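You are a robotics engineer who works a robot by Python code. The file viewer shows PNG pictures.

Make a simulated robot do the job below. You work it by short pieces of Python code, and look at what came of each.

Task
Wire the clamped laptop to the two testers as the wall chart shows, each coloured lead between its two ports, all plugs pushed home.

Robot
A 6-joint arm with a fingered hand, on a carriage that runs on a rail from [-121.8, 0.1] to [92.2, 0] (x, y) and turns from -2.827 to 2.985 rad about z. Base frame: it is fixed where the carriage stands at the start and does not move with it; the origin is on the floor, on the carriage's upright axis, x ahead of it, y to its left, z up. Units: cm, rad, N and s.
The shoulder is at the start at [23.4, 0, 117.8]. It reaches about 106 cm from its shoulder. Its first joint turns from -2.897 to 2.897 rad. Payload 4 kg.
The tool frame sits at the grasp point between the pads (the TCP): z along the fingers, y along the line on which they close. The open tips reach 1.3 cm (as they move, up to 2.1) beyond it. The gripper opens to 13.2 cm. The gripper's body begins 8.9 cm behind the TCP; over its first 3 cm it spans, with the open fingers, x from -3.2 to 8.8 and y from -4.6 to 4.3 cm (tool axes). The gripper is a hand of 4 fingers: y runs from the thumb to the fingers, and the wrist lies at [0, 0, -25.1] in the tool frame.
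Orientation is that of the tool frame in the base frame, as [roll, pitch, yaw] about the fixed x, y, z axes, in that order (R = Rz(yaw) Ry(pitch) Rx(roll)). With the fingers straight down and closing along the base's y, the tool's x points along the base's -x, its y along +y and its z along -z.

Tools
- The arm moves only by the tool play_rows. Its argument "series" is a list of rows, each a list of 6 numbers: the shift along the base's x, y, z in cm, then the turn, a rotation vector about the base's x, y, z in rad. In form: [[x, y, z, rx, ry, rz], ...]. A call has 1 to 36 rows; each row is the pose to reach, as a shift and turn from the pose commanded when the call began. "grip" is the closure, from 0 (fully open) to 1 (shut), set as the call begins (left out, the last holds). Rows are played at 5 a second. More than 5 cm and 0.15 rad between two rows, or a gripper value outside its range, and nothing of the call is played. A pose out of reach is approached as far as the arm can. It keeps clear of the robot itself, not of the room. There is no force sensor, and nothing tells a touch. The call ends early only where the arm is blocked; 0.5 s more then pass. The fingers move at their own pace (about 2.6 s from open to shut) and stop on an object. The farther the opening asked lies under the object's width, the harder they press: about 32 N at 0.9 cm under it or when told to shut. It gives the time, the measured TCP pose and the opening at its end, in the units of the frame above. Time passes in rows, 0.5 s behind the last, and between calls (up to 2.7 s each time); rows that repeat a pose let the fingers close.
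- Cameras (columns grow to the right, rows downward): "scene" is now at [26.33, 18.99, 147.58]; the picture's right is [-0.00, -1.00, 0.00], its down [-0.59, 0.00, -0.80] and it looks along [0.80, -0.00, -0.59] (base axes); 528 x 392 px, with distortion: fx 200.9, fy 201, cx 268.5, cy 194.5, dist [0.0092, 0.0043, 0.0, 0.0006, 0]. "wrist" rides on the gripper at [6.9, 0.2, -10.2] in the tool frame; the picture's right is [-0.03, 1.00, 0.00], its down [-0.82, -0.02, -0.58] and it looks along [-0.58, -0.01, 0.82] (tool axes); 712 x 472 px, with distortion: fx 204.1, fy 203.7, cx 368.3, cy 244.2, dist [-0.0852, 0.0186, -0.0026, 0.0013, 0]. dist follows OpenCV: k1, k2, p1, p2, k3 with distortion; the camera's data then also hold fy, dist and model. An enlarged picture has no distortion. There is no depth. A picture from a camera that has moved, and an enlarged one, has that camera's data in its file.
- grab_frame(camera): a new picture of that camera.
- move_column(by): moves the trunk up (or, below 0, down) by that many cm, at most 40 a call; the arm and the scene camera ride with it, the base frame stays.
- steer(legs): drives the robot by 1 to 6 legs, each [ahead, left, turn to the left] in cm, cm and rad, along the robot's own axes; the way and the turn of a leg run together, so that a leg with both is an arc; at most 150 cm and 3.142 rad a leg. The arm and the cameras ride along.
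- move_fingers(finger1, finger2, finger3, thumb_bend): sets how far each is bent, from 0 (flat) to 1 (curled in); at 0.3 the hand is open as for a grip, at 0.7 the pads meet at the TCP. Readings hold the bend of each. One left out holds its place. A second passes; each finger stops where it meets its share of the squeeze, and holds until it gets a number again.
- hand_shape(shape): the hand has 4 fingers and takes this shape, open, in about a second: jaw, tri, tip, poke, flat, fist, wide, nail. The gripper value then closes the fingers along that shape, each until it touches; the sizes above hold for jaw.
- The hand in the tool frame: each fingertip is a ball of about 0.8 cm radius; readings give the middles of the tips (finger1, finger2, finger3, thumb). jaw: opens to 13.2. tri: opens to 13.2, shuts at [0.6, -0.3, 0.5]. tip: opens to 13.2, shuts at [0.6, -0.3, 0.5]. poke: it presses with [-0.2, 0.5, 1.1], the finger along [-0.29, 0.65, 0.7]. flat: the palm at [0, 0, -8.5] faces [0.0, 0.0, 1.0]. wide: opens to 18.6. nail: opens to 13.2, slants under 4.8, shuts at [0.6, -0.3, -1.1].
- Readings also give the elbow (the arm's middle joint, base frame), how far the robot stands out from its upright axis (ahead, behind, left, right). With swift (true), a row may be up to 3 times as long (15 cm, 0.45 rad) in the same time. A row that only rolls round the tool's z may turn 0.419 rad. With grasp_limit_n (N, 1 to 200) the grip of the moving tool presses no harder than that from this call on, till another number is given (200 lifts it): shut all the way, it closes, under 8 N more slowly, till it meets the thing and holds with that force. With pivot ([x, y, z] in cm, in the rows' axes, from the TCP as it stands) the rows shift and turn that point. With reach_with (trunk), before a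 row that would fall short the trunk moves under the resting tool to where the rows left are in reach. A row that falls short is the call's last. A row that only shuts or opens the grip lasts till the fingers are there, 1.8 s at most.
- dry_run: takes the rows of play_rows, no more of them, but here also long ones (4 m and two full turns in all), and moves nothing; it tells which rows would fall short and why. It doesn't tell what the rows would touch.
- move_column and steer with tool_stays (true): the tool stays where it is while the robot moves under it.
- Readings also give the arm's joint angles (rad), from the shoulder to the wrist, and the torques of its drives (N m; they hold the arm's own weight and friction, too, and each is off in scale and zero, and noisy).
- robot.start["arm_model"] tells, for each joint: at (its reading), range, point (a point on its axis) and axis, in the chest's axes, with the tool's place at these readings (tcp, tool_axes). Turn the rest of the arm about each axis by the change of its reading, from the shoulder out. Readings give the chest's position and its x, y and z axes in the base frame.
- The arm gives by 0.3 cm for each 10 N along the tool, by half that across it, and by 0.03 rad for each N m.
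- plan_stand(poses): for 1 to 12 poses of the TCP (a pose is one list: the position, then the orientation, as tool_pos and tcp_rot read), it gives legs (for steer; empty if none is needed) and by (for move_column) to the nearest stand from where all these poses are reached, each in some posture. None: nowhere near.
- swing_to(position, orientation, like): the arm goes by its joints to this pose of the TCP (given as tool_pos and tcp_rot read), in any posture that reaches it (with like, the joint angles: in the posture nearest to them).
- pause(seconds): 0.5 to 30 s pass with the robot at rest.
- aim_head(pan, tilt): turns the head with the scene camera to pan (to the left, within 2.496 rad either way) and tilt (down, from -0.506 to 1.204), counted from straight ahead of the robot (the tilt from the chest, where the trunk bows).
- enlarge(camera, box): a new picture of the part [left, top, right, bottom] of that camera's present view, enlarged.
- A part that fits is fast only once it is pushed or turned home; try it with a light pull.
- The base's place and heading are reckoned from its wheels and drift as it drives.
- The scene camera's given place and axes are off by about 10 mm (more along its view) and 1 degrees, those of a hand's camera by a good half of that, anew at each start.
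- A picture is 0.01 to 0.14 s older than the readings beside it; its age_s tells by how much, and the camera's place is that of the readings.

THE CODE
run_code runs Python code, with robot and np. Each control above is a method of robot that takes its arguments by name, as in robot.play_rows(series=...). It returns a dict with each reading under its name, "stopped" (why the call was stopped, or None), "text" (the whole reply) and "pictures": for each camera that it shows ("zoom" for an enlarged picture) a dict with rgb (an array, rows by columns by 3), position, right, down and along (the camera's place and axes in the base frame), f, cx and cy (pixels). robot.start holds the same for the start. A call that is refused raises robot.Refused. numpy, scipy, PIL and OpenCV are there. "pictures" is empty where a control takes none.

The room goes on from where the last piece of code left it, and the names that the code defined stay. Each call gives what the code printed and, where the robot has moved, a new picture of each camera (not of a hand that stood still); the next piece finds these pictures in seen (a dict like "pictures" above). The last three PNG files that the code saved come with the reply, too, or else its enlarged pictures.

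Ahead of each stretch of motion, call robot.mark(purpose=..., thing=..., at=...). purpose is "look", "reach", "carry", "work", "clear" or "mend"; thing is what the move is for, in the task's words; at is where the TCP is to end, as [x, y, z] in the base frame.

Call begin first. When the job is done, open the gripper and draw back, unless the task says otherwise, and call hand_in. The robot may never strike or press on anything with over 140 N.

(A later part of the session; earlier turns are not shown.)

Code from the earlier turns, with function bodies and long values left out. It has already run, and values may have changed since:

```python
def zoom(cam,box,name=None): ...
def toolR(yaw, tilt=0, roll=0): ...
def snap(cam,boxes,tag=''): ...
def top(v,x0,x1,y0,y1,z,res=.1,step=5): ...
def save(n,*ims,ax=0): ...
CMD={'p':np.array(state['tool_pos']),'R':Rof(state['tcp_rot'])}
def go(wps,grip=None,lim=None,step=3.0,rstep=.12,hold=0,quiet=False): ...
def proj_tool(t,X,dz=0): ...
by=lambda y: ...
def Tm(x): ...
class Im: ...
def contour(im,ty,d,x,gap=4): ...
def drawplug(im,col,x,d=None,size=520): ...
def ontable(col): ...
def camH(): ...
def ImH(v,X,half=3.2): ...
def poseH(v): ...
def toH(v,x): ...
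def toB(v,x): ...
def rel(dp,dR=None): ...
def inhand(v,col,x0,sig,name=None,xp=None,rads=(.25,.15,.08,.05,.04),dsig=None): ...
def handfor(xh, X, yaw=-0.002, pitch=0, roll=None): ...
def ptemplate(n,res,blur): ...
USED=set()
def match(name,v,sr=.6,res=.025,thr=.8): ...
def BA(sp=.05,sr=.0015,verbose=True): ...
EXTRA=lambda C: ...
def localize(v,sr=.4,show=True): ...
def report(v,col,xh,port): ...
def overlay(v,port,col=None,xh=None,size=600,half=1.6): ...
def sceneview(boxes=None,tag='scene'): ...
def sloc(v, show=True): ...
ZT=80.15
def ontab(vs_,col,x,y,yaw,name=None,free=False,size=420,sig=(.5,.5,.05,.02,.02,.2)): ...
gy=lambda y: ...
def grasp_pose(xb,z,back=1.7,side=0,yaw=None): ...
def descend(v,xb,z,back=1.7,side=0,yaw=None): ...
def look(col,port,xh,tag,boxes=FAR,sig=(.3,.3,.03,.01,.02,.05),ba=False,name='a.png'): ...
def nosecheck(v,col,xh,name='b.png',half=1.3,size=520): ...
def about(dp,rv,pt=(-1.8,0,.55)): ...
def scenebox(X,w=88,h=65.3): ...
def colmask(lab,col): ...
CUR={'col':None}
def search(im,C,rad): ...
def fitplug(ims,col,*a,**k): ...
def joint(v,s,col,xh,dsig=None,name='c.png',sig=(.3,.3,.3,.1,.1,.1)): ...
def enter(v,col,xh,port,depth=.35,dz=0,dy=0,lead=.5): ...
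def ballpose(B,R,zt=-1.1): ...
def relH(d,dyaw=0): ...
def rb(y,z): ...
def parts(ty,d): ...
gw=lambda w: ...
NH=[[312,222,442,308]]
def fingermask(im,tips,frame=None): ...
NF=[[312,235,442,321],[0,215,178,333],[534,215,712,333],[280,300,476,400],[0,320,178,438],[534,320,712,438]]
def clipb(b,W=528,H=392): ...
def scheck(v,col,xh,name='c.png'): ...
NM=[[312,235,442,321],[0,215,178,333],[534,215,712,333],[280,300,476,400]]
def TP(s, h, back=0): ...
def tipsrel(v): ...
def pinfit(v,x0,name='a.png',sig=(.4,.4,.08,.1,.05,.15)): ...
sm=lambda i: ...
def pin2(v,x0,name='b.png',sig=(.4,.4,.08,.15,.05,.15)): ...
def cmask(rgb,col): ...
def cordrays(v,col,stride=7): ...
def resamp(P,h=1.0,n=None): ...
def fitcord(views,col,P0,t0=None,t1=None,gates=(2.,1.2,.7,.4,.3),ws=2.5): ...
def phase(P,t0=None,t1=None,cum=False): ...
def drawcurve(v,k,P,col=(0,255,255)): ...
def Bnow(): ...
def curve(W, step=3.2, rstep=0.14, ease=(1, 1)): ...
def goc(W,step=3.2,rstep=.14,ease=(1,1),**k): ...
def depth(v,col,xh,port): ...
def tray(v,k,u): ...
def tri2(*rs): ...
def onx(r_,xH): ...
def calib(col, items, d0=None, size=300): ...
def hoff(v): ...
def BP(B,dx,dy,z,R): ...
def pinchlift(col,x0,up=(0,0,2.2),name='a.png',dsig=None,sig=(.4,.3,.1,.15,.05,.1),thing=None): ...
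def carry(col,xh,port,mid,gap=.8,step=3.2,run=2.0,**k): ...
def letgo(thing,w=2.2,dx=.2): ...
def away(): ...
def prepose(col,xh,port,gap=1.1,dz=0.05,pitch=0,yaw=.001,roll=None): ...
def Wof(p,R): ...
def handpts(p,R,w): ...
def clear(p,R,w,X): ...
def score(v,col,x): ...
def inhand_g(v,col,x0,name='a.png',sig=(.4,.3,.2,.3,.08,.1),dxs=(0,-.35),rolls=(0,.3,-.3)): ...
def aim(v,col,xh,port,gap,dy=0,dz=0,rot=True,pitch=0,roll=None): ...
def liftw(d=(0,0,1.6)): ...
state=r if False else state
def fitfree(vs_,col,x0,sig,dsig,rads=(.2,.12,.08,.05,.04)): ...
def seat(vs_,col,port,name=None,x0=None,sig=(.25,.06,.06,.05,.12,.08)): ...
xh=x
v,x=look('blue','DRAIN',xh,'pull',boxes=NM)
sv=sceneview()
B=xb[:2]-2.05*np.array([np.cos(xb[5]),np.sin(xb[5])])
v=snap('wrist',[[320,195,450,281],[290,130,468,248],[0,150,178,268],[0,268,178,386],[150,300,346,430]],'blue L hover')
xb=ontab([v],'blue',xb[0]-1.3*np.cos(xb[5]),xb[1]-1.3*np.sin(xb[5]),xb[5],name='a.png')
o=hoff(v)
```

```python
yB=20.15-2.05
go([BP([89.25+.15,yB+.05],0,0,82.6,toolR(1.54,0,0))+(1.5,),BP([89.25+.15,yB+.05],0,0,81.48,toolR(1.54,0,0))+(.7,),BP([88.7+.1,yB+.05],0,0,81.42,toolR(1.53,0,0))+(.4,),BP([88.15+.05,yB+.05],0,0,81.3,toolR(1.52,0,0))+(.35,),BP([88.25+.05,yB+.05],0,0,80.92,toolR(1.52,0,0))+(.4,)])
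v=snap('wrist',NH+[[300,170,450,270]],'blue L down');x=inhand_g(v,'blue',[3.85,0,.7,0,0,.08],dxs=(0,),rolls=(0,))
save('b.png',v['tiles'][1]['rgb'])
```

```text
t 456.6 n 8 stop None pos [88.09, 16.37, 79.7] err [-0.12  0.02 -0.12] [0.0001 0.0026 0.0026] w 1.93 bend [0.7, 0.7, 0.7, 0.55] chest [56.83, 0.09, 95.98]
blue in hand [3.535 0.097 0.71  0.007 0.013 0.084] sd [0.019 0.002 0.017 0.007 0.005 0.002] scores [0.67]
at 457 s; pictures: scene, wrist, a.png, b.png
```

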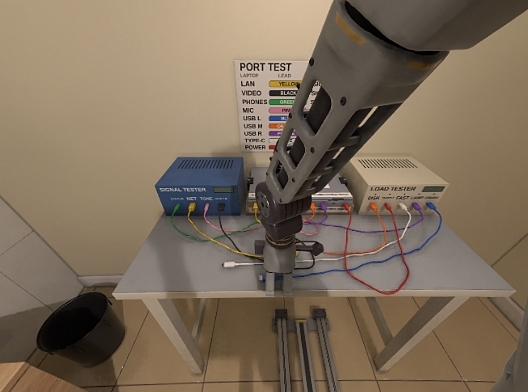

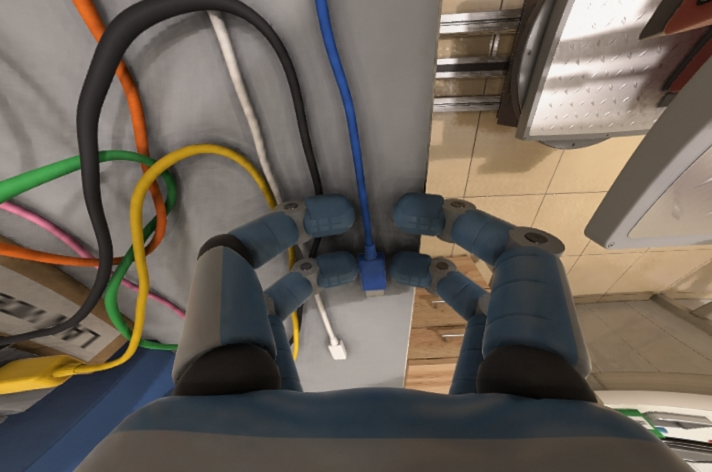

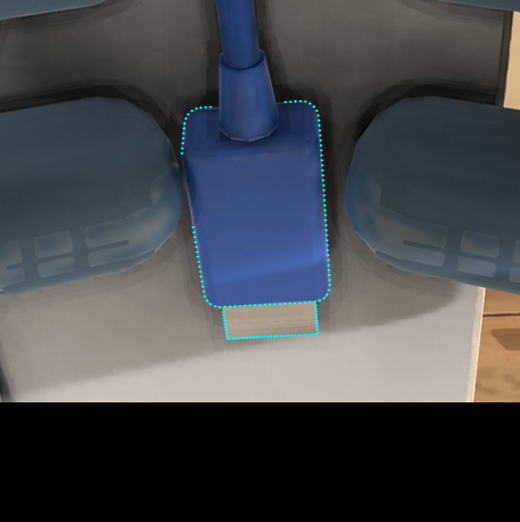

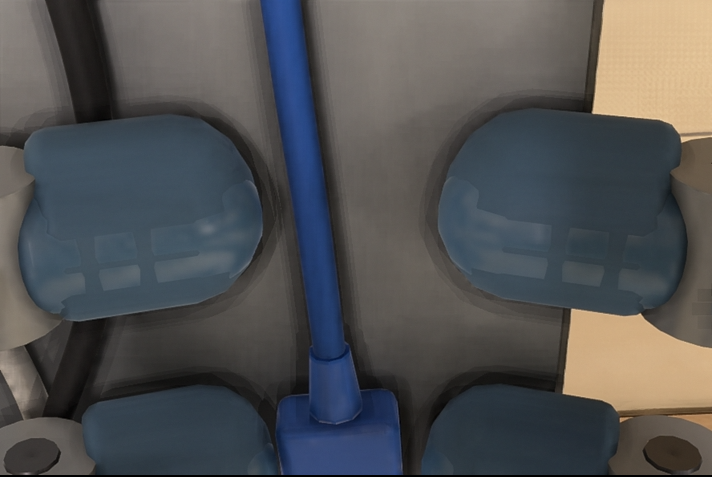

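```python
go([BP([88.25+.05,yB+.05-.33],0,0,80.95,toolR(1.57,0,0))+(.4,)])
go([rel([0,0,0])],grip=1.0,lim=18,hold=4)
v=snap('wrist',NH,'blue L held');xh=inhand_g(v,'blue',[3.87,0,.7,0,0,0],dxs=(0,),rolls=(0,));print(state['fingertips'])
```

```text
t 457.3 n 1 stop None pos [88.2, 16.24, 79.84] err [-0.1   0.22 -0.01] [ 0.002  -0.0006 -0.0044] w 1.92 bend [0.7, 0.7, 0.7, 0.55] chest [56.84, 0.1, 95.98]
t 458.9 n 5 stop None pos [88.22, 16.24, 79.85] err [-0.08  0.22 -0.  ] [ 0.002  -0.0006 -0.0064] w 0.36 bend [0.75, 0.72, 0.72, 0.61] chest [56.84, 0.1, 95.98]
blue in hand [ 3.935  0.027  0.856 -0.013 -0.059  0.019] sd [0.031 0.003 0.026 0.008 0.005 0.004] scores [0.72]
[[1.72, 0.61, -0.97], [-1.76, 1.35, -1.13], [-1.86, -1.4, -1.25], [1.85, -0.77, -0.95]]
at 459 s; pictures: scene, wrist, a.png
```

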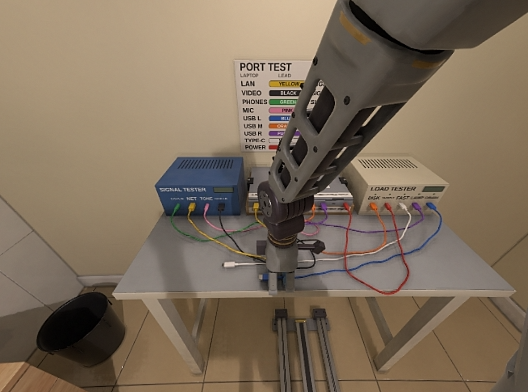

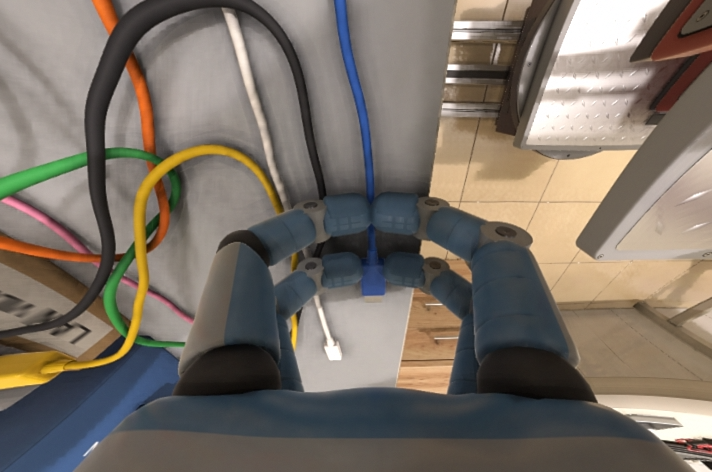

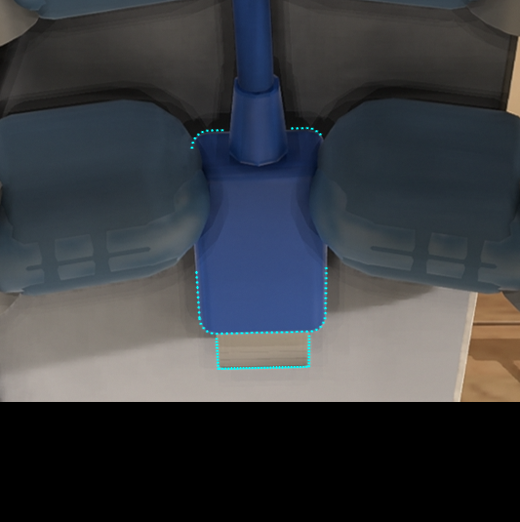

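```python
pp=prepose('blue',xh,'USBL',gap=.75,dz=0.25,roll=-.025,pitch=.12);we=Wof(*pp);print(np.round(we,2))
robot.mark(purpose='carry',thing='blue lead plug to USB L',at=pp[0].tolist())
lift,w1=liftw((0,-.15,1.6))
go(lift+curve([w1,[88.6,15.3,87,1.42,0,0],[93,11.5,91.5,.9,0,0],[101,8.6,91.3,.3,-.1,0],[we[0]-2.0,we[1]+.1,we[2]+1.6,.04,*we[4:]],we],step=3.2,ease=(0,1)),rstep=.149)
v,x=look('blue','USBL',xh,'pre',boxes=NF+[[280,255,365,320],[390,255,475,320]])
sv=sceneview();sloc(sv)
save('b.png',top(sv,84,112,-38,54,ZT+.3,res=.07))
```

```text
[107.62   7.97  86.21  -0.02  -0.18  -0.02]
t 462.6 n 16 stop None pos [105.66, 7.89, 85.23] err [ 0.01 -0.1  -0.21] [-0.0017 -0.0021 -0.0008] w 0.25 bend [0.75, 0.73, 0.72, 0.61] chest [56.84, 0.1, 95.98]
loc 9 d [-0.015 -0.018 -0.06  -0.    -0.001 -0.001] res [0.1 0.5] ['USBL']
blue in hand [ 3.969  0.001  0.848 -0.01  -0.062  0.01 ] sd [0.019 0.002 0.016 0.005 0.004 0.003] tip [4.867 0.01  0.904] 
tip-port [-0.709 -0.054  0.171] front-port [-1.603 -0.045  0.274] rpy [-0.024  0.114 -0.011]
hand-cmd [ 0.01 -0.01 -0.08]
loc 61 d [ 0.011 -0.    -0.006 -0.    -0.     0.   ] res [0.2 0.6] ['USBL', 'TYPEC']
at 463 s; pictures: scene, wrist, a.png, b.png
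```

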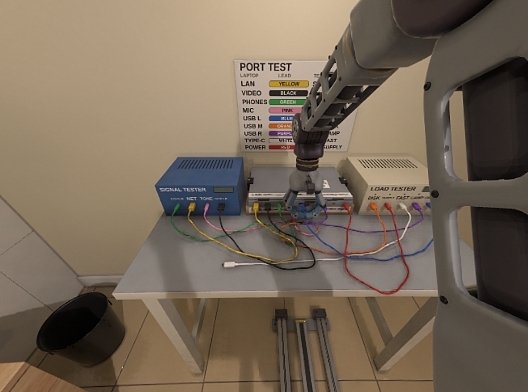

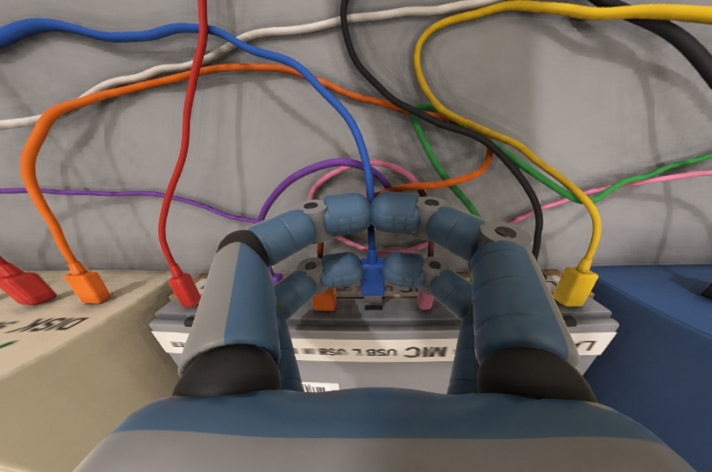

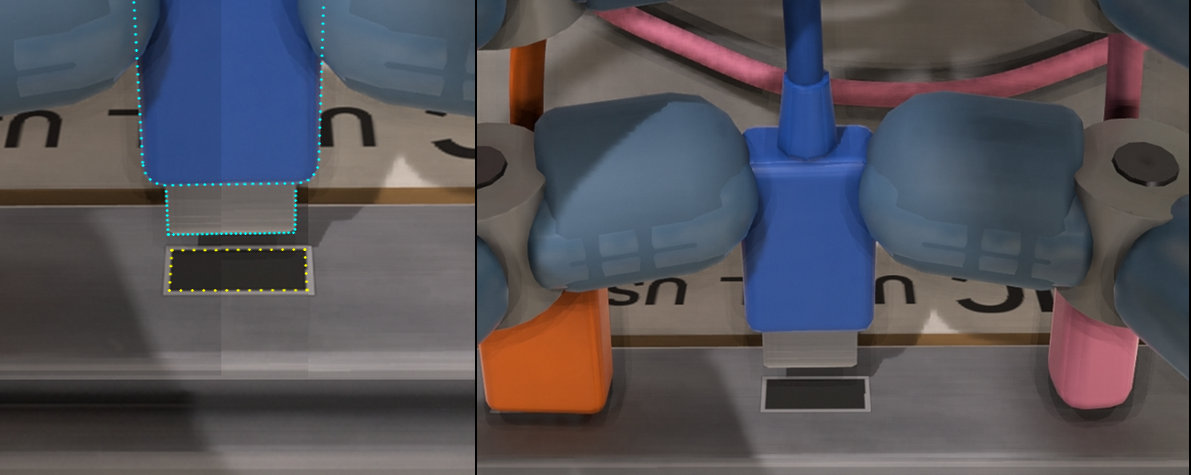

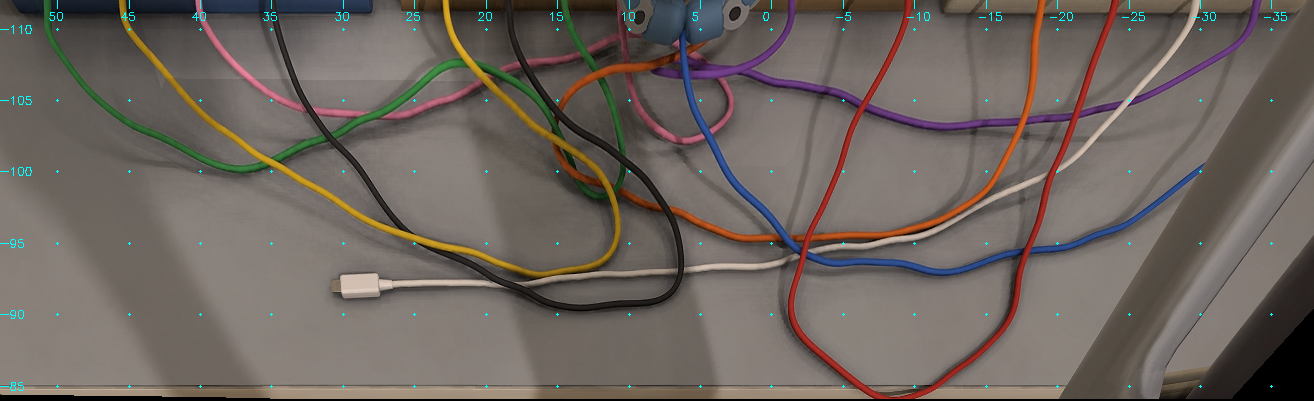

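```python
xh=x
robot.mark(purpose='work',thing='blue lead plug into USB L',at=(CMD['p']+[1.6,.05,-.2]).tolist())
w=aim(v,'blue',xh,'USBL',.13,dy=0,dz=0.0,pitch=.125,roll=-.02); print(w[0]-CMD['p'])
go([w+(.4,)])
v,x=look('blue','USBL',xh,'mouth',boxes=NM)
```

```text
[ 0.57792376 -0.00190067 -0.11842676]
t 463.3 n 2 stop None pos [106.3, 7.98, 85.33] err [ 0.07 -0.01  0.  ] [-0.0043  0.0002  0.0027] w 0.25 bend [0.75, 0.73, 0.72, 0.61] chest [56.84, 0.1, 95.98]
loc 7 d [ 0.021  0.045  0.005 -0.001  0.001 -0.001] res [0.2 0.4] []
blue in hand [ 3.975 -0.006  0.851 -0.009 -0.058  0.006] sd [0.021 0.003 0.018 0.006 0.005 0.004] tip [ 4.874 -0.     0.903] 
tip-port [-0.101  0.015  0.1  ] front-port [-0.993  0.015  0.218] rpy [-0.022  0.131 -0.   ]
hand-cmd [0.03 0.   0.03]
at 463 s; pictures: scene, wrist, a.png
```

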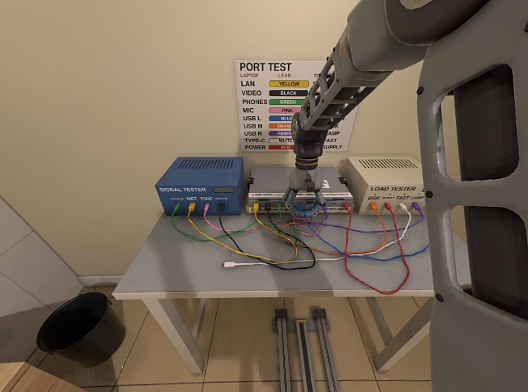

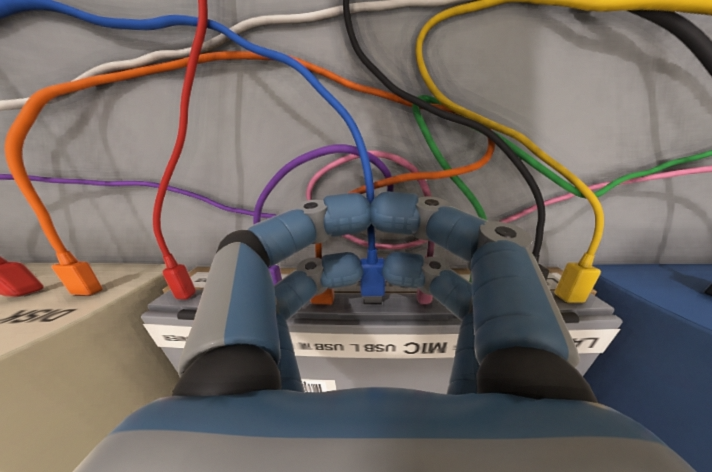

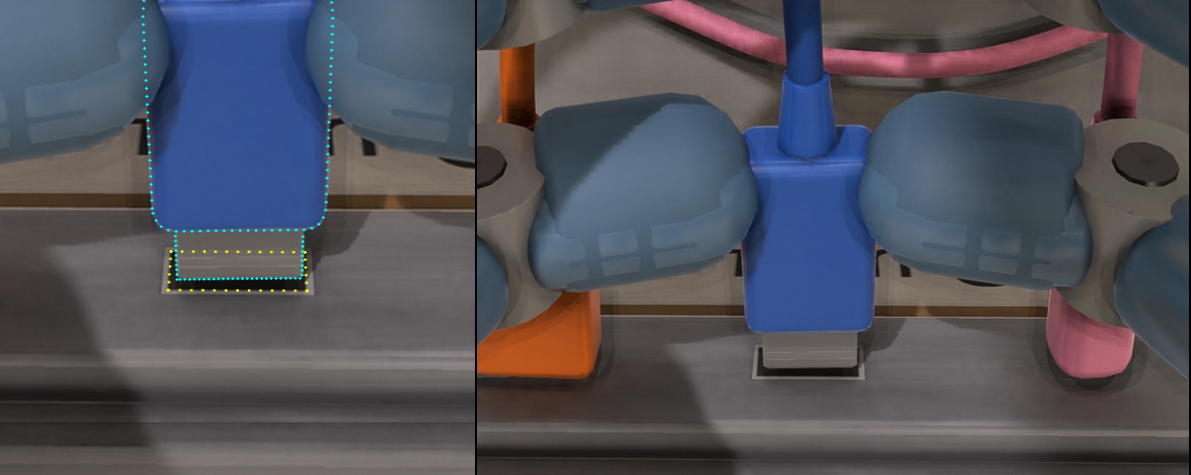

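```python
xh=x
CUR['nonose']=True
go([rel([.05,-.01,-.09])+(.3,),rel([.3,-.01,-.12])+(.3,),rel([.58,-.01,-.15])+(.35,)])
v,x=look('blue','USBL',xh,'in',boxes=NM);print(depth(v,'blue',x,'USBL'),state['joint torques'])
```

```text
t 464.2 n 3 stop None pos [106.5, 8.0, 85.2] err [-0.31  0.02  0.02] [-0.0043 -0.0018  0.0027] w 0.25 bend [0.75, 0.73, 0.72, 0.61] chest [56.76, 0.16, 95.99]
loc 7 d [ 0.035  0.137  0.    -0.002  0.    -0.001] res [0.1 0.4] []
blue in hand [ 3.926 -0.023  0.864 -0.007 -0.05   0.006] sd [0.027 0.005 0.019 0.008 0.01  0.006] tip [ 4.825 -0.018  0.909] 
tip-port [0.173 0.019 0.081] front-port [-0.719  0.02   0.203] rpy [-0.02   0.136 -0.001]
hand-cmd [-0.23  0.03  0.13]
-0.496 [-0.49, -20.02, -0.09, -8.23, -0.19, -1.75, -0.07]
at 465 s; pictures: scene, wrist, a.png
```

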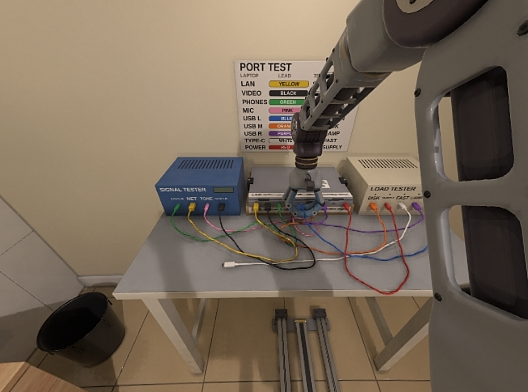

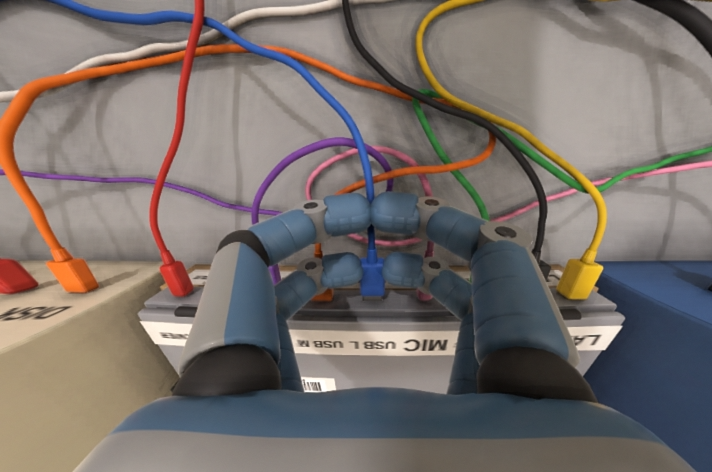

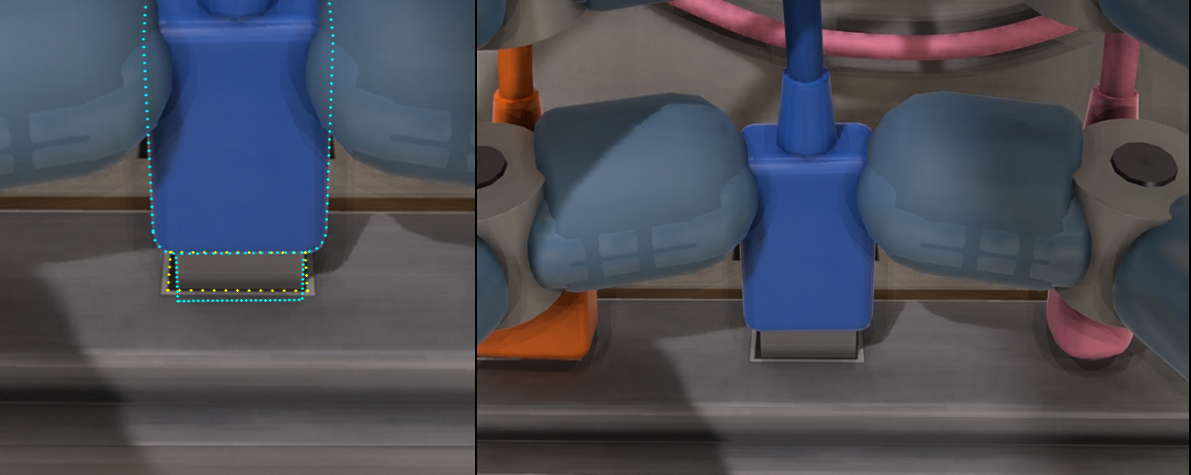

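```python
xh=x
go([rel([.6,0,-.08])+(.35,),rel([1.15,0,-.16])+(.35,)],grip=1.0,lim=32,hold=1)
v,x=look('blue','USBL',xh,'push',boxes=NM);print(depth(v,'blue',xh,'USBL'),depth(v,'blue',x,'USBL'),state['joint torques'])
```

```text
t 465.7 n 5 stop None pos [107.35, 8.0, 85.21] err [-0.61  0.02  0.19] [0.0026 0.0001 0.0034] w 0.21 bend [0.76, 0.73, 0.72, 0.84] chest [56.72, 0.16, 96.01]
loc 6 d [-0.004  0.036  0.038 -0.     0.     0.001] res [0.3 0.4] []
blue in hand [ 3.793  0.001  0.884 -0.005 -0.055  0.008] sd [0.026 0.005 0.019 0.008 0.01  0.006] tip [4.691 0.008 0.934] 
tip-port [ 0.756 -0.02   0.049] front-port [-0.136 -0.024  0.166] rpy [-0.013  0.13   0.005]
hand-cmd [-0.67 -0.04  0.21]
0.125 0.046 [1.4, -18.34, 0.16, -13.32, -0.74, -5.31, -0.01]
at 466 s; pictures: scene, wrist, a.png
```

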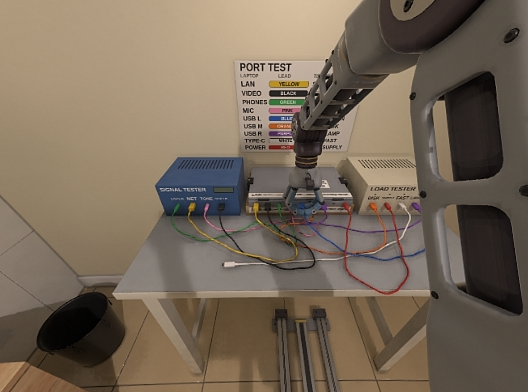

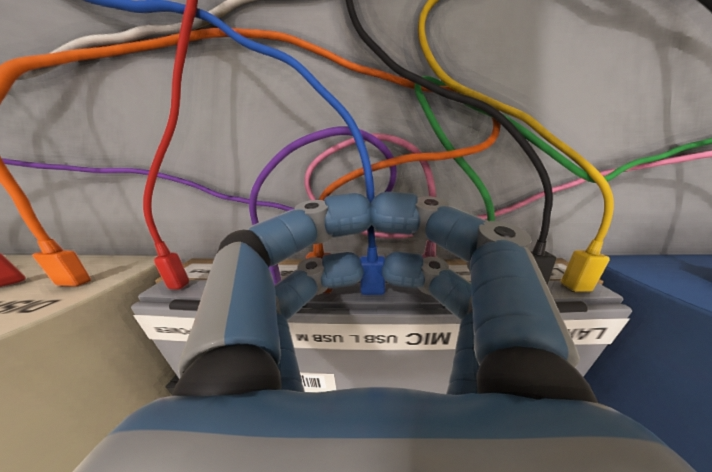

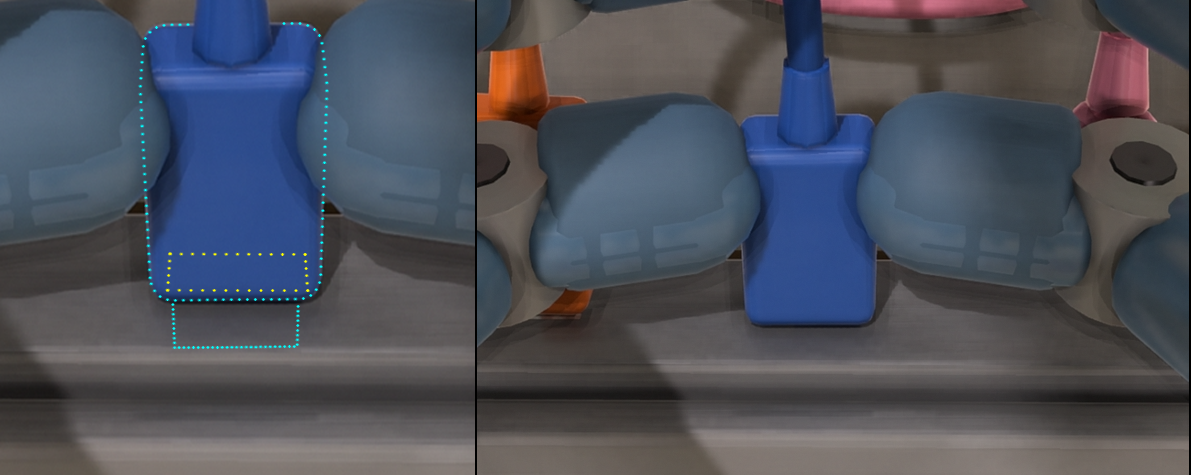

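```python
xh=x
go([rel([-.88,0,0.03])+(.5,)])
v,x=look('blue','USBL',xh,'pull',boxes=NM);print(depth(v,'blue',x,'USBL'),state['joint torques'])
sv=sceneview();sloc(sv);CUR['nonose']=False
xw=ontab([sv],'white',91.95,28.8,1.62,name='c.png')
save('b.png',top(sv,84,112,-38,54,ZT+.3,res=.07))
```

```text
t 466.3 n 2 stop None pos [107.2, 7.95, 85.18] err [ 0.12 -0.03  0.13] [ 0.0035 -0.0059  0.0012] w 0.21 bend [0.76, 0.73, 0.72, 0.84] chest [56.86, 0.03, 95.85]
loc 7 d [-0.028 -0.051  0.144  0.002 -0.001 -0.001] res [0.3 0.7] []
blue in hand [ 3.862  0.018  0.882 -0.004 -0.047  0.011] sd [0.026 0.006 0.019 0.007 0.01  0.006] tip [4.761 0.028 0.924] 
tip-port [ 0.69  -0.019  0.074] front-port [-0.202 -0.024  0.196] rpy [-0.012  0.136  0.006]
hand-cmd [ 0.08 -0.05  0.21]
0.014 [-0.3, -19.37, -0.02, -5.34, -0.22, 0.7, -0.04]
loc 60 d [ 0.003 -0.002  0.002 -0.    -0.     0.   ] res [0.2 0.8] ['TYPEC']
white front [91.895 30.119 80.541  0.01  -0.005  1.622] sd [0.04 0.01 0.05 0.02 0.02 0.01]
at 467 s; pictures: scene, wrist, a.png, c.png, b.png
```

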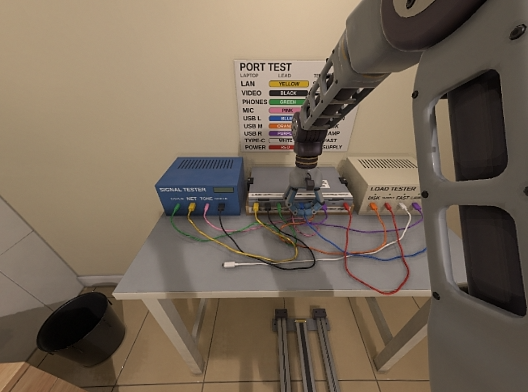

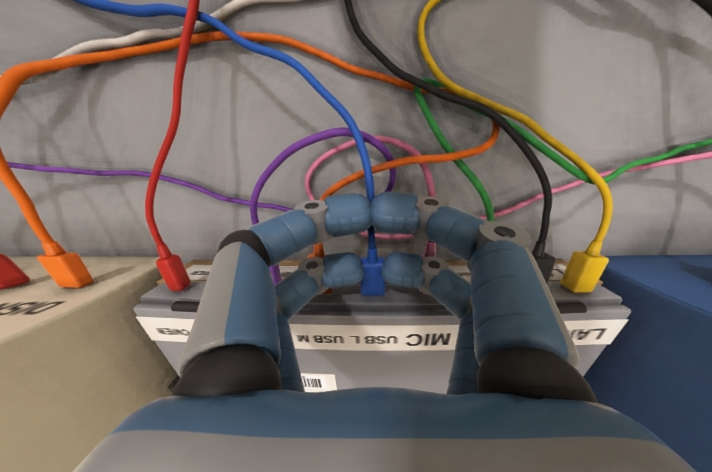

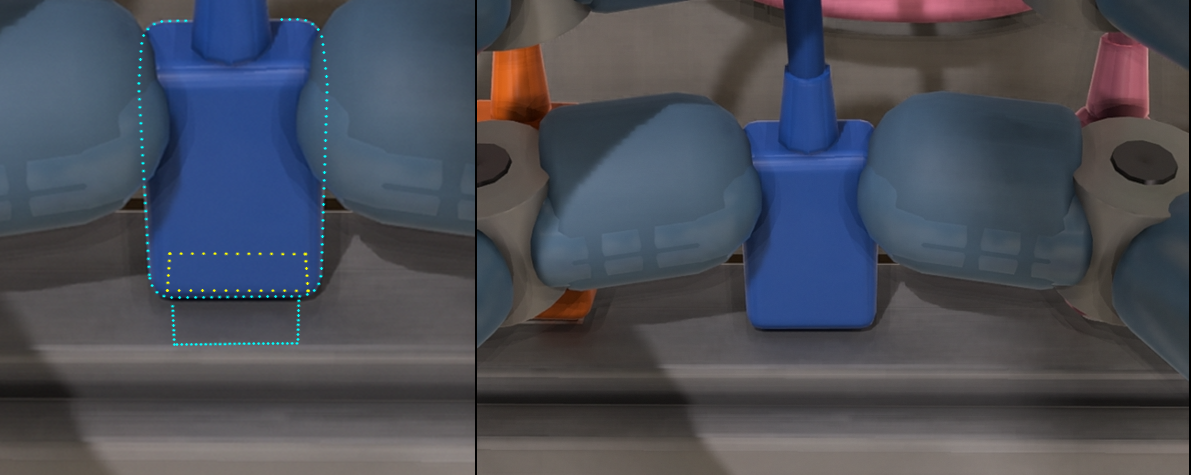

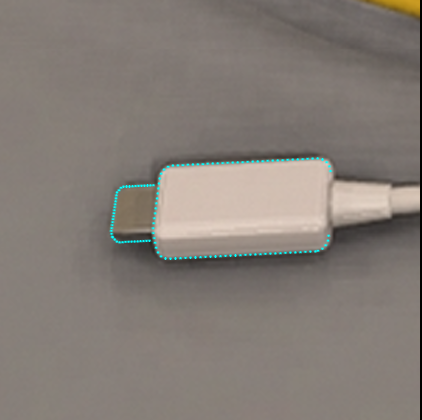

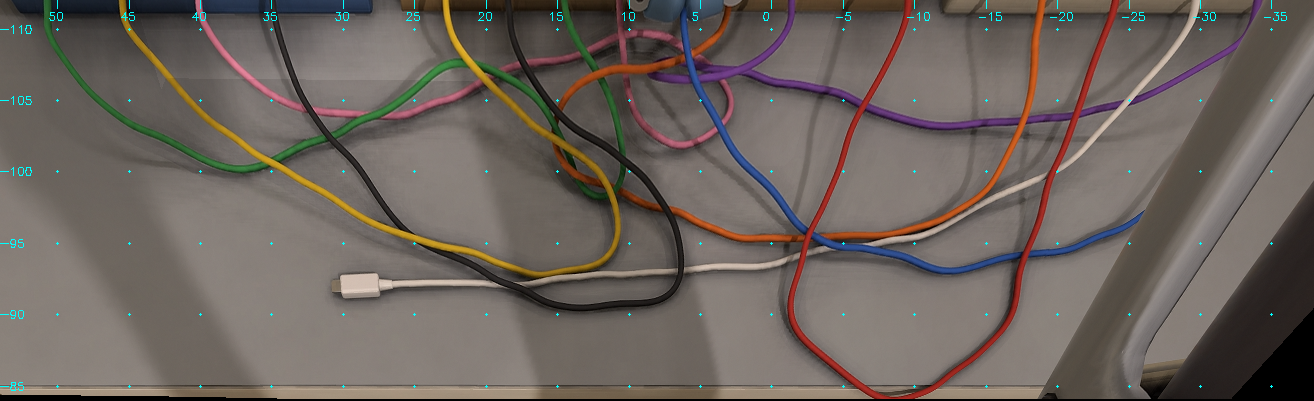

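```python
USED.add('USBL');CUR['nonose']=False;CUR['col']='white'
robot.mark(purpose='clear',thing='blue lead plug in USB L',at=(CMD['p']+[-.5,0,3]).tolist())
go([rel([.3,0,.05])],grip=gw(1.8),hold=2)
B=xw[:2]-2.15*np.array([np.cos(xw[5]),np.sin(xw[5])])
robot.mark(purpose='reach',thing='white lead, left plug',at=[B[0],B[1]-1.8,79.7])
goc(away()+[[105,10,90.5,.25,-.1,0],[98,18,90.8,.95,0,0],[92.6,26,87.8,1.5,0,0],[B[0]+.1,B[1],83.6,xw[5]-.03,0,0]],step=4.0)
v=snap('wrist',[[320,195,450,281],[290,130,468,248],[0,150,178,268],[0,268,178,386],[150,300,346,430],[200,150,350,250]],'white L hover');localize(v)
xw=ontab([v],'white',xw[0]-1.3*np.cos(xw[5]),xw[1]-1.3*np.sin(xw[5]),xw[5],name='a.png');o=hoff(v);print(o,state['width'])
save('b.png',top(v,87,99,17,34,ZT+.25,res=.02,step=1))
```

```text
t 468.0 n 3 stop None pos [107.22, 8.0, 85.23] err [-0.16  0.02  0.13] [-0.0014 -0.0018  0.0002] w 1.76 bend [0.7, 0.71, 0.7, 0.54] chest [56.81, 0.04, 95.86]
t 471.4 n 15 stop None pos [92.05, 26.03, 82.86] err [-0.09 -0.14  0.36] [0.001  0.0006 0.0006] w 1.81 bend [0.7, 0.7, 0.7, 0.55] chest [56.82, 0.04, 95.86]
loc 2 d [-0.021  0.015 -0.016  0.    -0.001 -0.   ] res [0.5 0.5] []
white front [91.91  29.984 80.557  0.001  0.021  1.617] sd [0.   0.04 0.04 0.01 0.01 0.  ] 
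[0.18128778 0.0644529  0.        ] 1.81
at 471 s; pictures: scene, wrist, a.png, b.png
```

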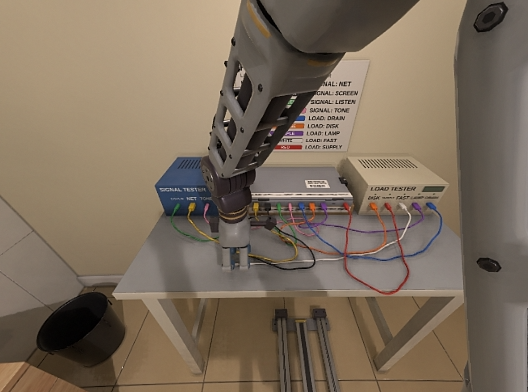

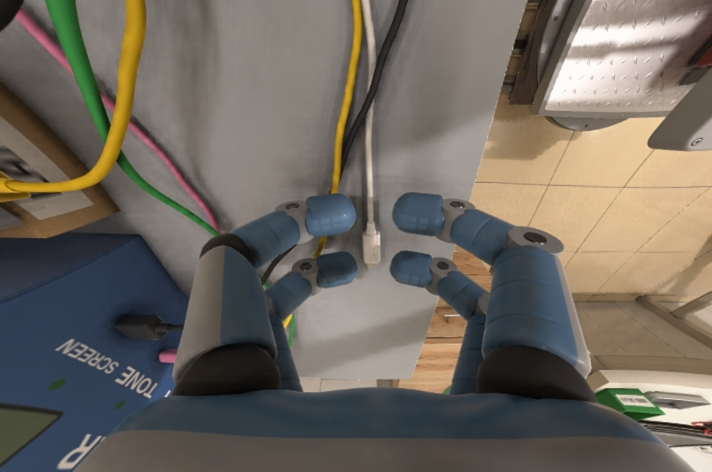

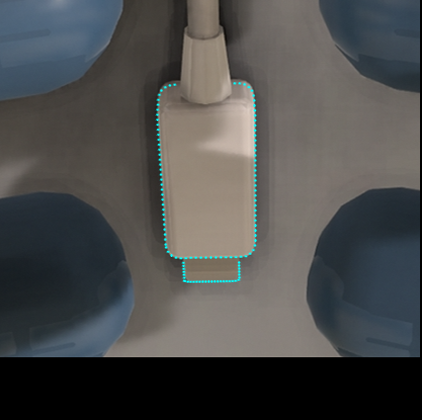

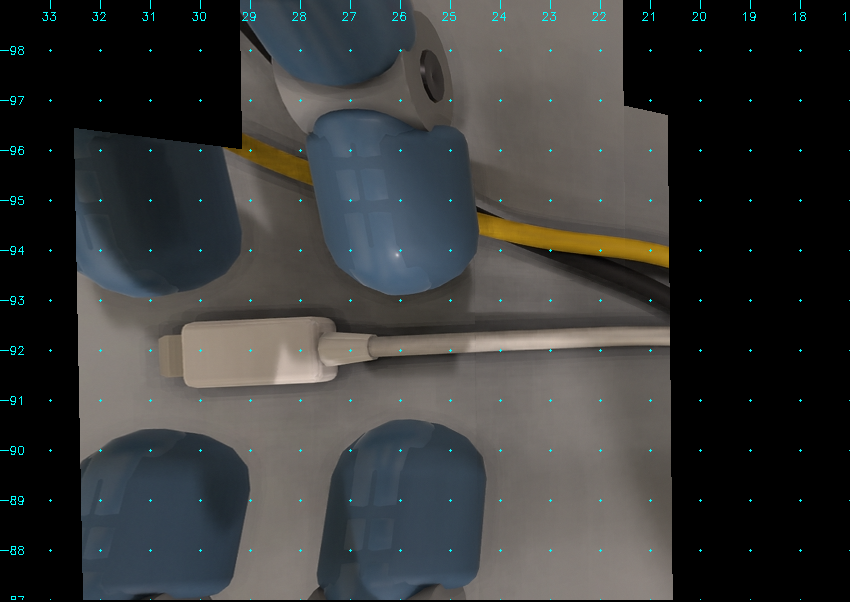

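```python
yB=30.05-2.15+.06
go([BP([92.0+.15,yB],0,0,82.4,toolR(1.6,-.12,0))+(1.2,),BP([92.0+.15,yB],0,0,81.2,toolR(1.6,-.15,0))+(.7,),BP([90.6+.05,yB],0,0,81.18,toolR(1.62,-.13,0))+(.45,),BP([90.7+.05,yB],0,0,80.72,toolR(1.63,0,0))+(.5,)],grip=gw(1.5))
v=snap('wrist',NH+[[300,170,450,270]],'white L down');x=inhand_g(v,'white',[3.95,0,.7,0,0,.03],dxs=(0,-.3),rolls=(0,))
save('b.png',v['tiles'][1]['rgb'])
```

```text
t 473.9 n 10 stop None pos [90.65, 26.2, 79.75] err [-0.21  0.04  0.13] [-0.0038 -0.0038 -0.0024] w 1.43 bend [0.71, 0.71, 0.71, 0.56] chest [56.81, 0.04, 95.86]
white in hand [ 3.667  0.272  0.78  -0.005 -0.01   0.155] sd [0.036 0.003 0.032 0.011 0.006 0.002] scores [0.69, 0.5]
at 474 s; pictures: scene, wrist, a.png, b.png
```

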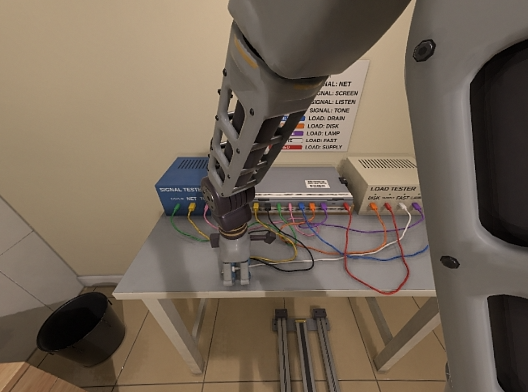

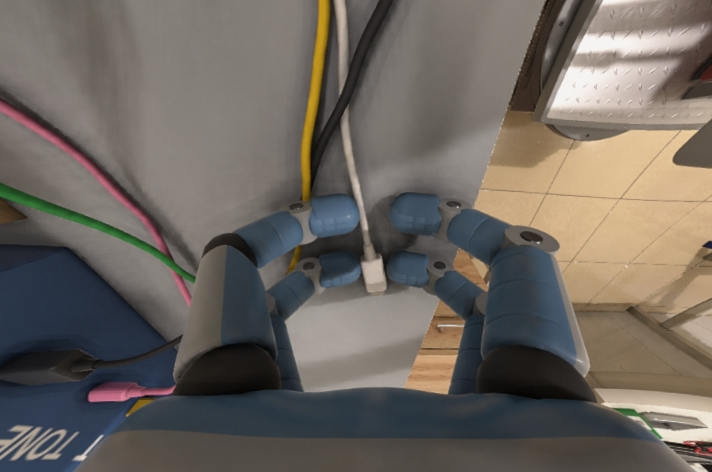

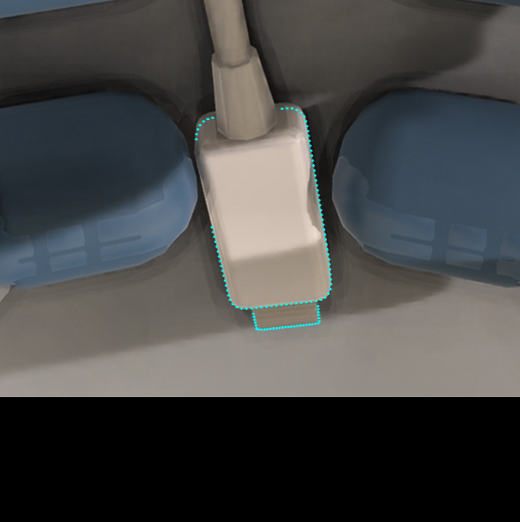

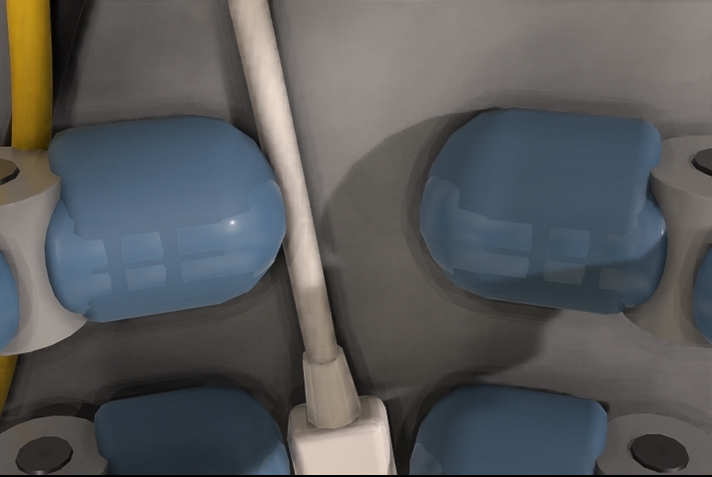

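```python
go([BP([90.7+.07,yB-.24],0,0,80.72,toolR(1.71,0,0))+(.4,)])
go([rel([0,0,0])],grip=1.0,lim=18,hold=5)
v=snap('wrist',NH+[[300,170,450,270]],'white L held');xh=inhand_g(v,'white',[3.87,0,.75,0,0,0],dxs=(0,-.2),rolls=(0,));print(state['fingertips'])
save('b.png',v['tiles'][1]['rgb'])
```

```text
t 474.5 n 1 stop None pos [90.76, 25.95, 79.74] err [-0.26  0.01  0.12] [-0.0053 -0.0054  0.0026] w 1.51 bend [0.71, 0.71, 0.71, 0.56] chest [56.81, 0.04, 95.86]
t 476.5 n 6 stop None pos [90.93, 25.92, 79.71] err [-0.09 -0.02  0.09] [-0.0053 -0.0054  0.0046] w 0.17 bend [0.75, 0.73, 0.73, 0.85] chest [56.81, 0.04, 95.86]
white in hand [ 3.899  0.006  0.738 -0.007  0.021  0.008] sd [0.048 0.005 0.042 0.013 0.006 0.008] scores [0.71, 0.71]
[[1.76, 0.61, -1.0], [-1.76, 1.22, -1.12], [-1.75, -1.12, -1.18], [1.96, -0.68, -1.13]]
at 477 s; pictures: scene, wrist, a.png, b.png
```

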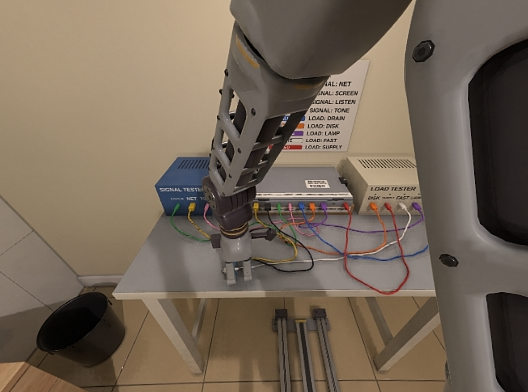

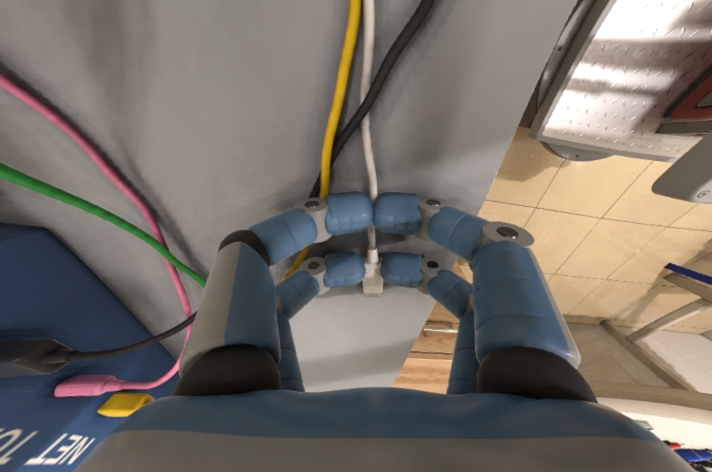

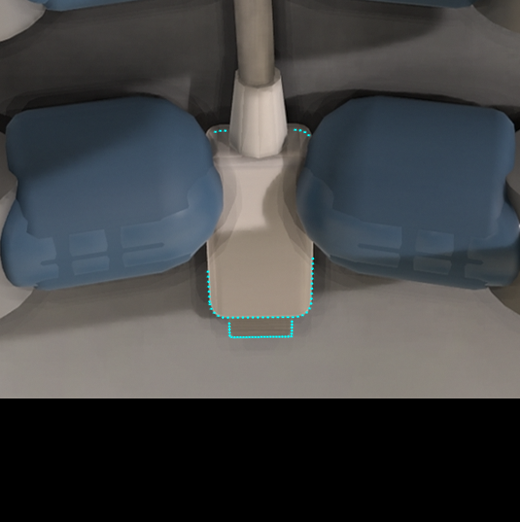

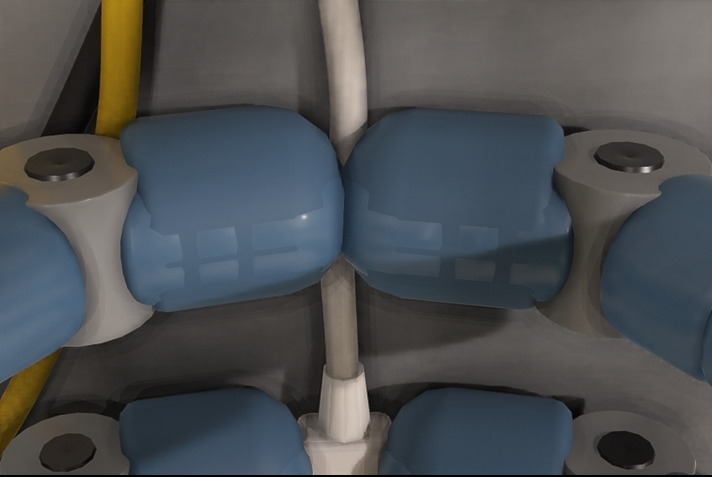

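```python
pp=prepose('white',xh,'TYPEC',gap=.75,dz=0.25,roll=-.01,pitch=.13);we=Wof(*pp);print(np.round(we,2))
robot.mark(purpose='carry',thing='white lead plug to TYPE-C',at=pp[0].tolist())
lift,w1=liftw((-.3,-.15,1.5))
go(lift+curve([w1,[86.5,25.3,83.8,1.78,0,0],[82.5,21.5,87,1.8,0,0],[82.5,18,92,1.55,0,0]],step=2.8,ease=(0,1)),rstep=.149)
v=snap('wrist',NH,'white L up');x=inhand_g(v,'white',xh,dxs=(0,),rolls=(0,))
z=zoom('scene',[215,185,425,300]);save('b.png',z['rgb'])
```

```text
[107.86  -2.84  86.14  -0.01  -0.11  -0.  ]
t 478.9 n 10 stop None pos [82.23, 16.17, 91.03] err [-0.23 -0.03  0.13] [-0.001   0.0004  0.0026] w 0.13 bend [0.75, 0.73, 0.73, 0.84] chest [56.82, 0.04, 95.86]
white in hand [ 3.858  0.001  0.781 -0.005  0.013  0.007] sd [0.08  0.004 0.069 0.013 0.006 0.008] scores [0.72]
at 479 s; pictures: scene, wrist, a.png, b.png
```

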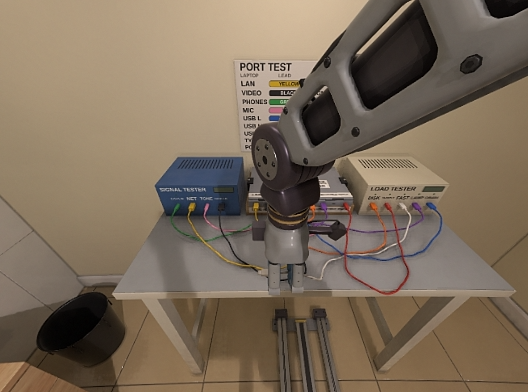

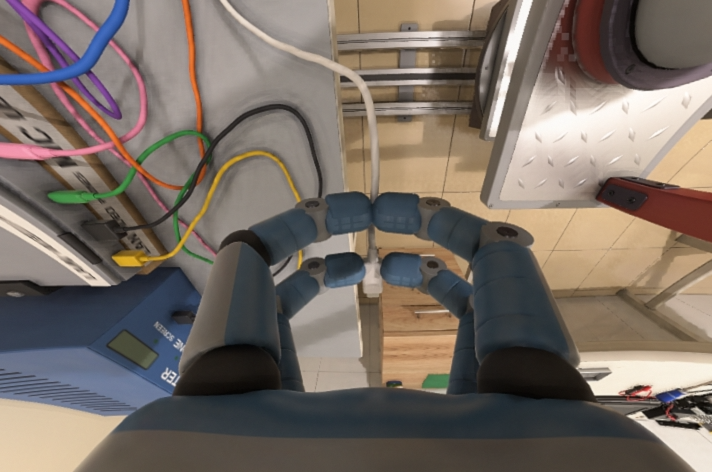

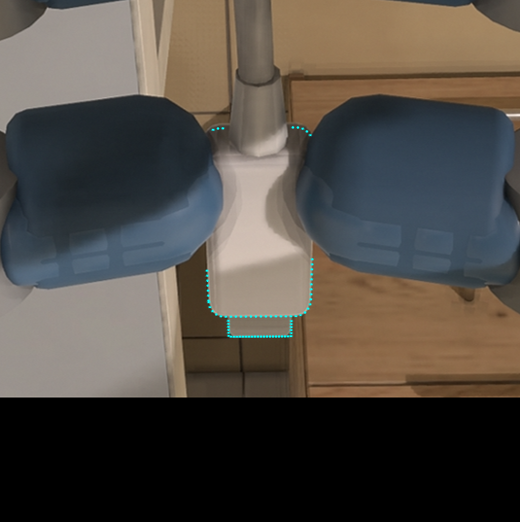

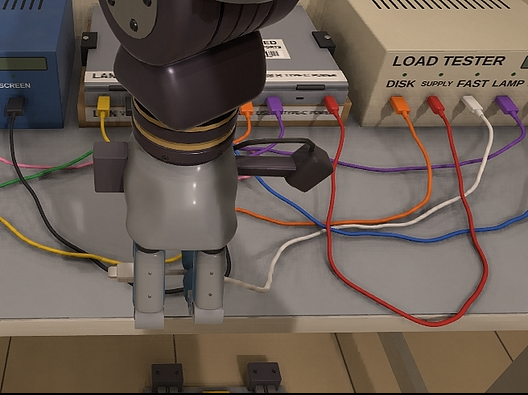

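```python
xh=np.array([3.88,.003,.76,-.006,.012,.007])
pp=prepose('white',xh,'TYPEC',gap=.75,dz=0.28,roll=-.01,pitch=.13);we=Wof(*pp);print(np.round(we,2))
goc([Wof(CMD['p'],CMD['R']),[89,14,93.5,1.05,0,0],[98,7,92.5,.35,0,0],[103.5,-.5,90.3,-.05,-.08,0],[we[0]-1.8,we[1]+.2,we[2]+1.5,-.03,*we[4:]],we],step=3.3)
v,x=look('white','TYPEC',xh,'pre',boxes=NF)
sv=sceneview();sloc(sv)
save('b.png',top(sv,84,112,-38,54,ZT+.3,res=.07))
```

```text
[107.89  -2.84  86.17  -0.01  -0.12  -0.  ]
t 482.5 n 16 stop None pos [106.07, -2.84, 85.35] err [ 0.1  -0.01  0.06] [0.0002 0.002  0.0004] w 0.12 bend [0.75, 0.73, 0.73, 0.84] chest [56.82, 0.04, 95.86]
loc 21 d [-0.047  0.133  0.064  0.    -0.003  0.   ] res [0.5 1. ] ['TYPEC']
white in hand [ 3.898  0.009  0.758 -0.006  0.006  0.009] sd [0.029 0.004 0.025 0.007 0.005 0.006] tip [4.558 0.015 0.754] 
tip-port [-0.608 -0.046  0.409] front-port [-1.263 -0.046  0.49 ] rpy [-0.009  0.124  0.001]
hand-cmd [ 0.12 -0.04  0.13]
loc 65 d [ 0.021  0.001 -0.    -0.    -0.    -0.   ] res [0.2 0.5] []
at 483 s; pictures: scene, wrist, a.png, b.png
```

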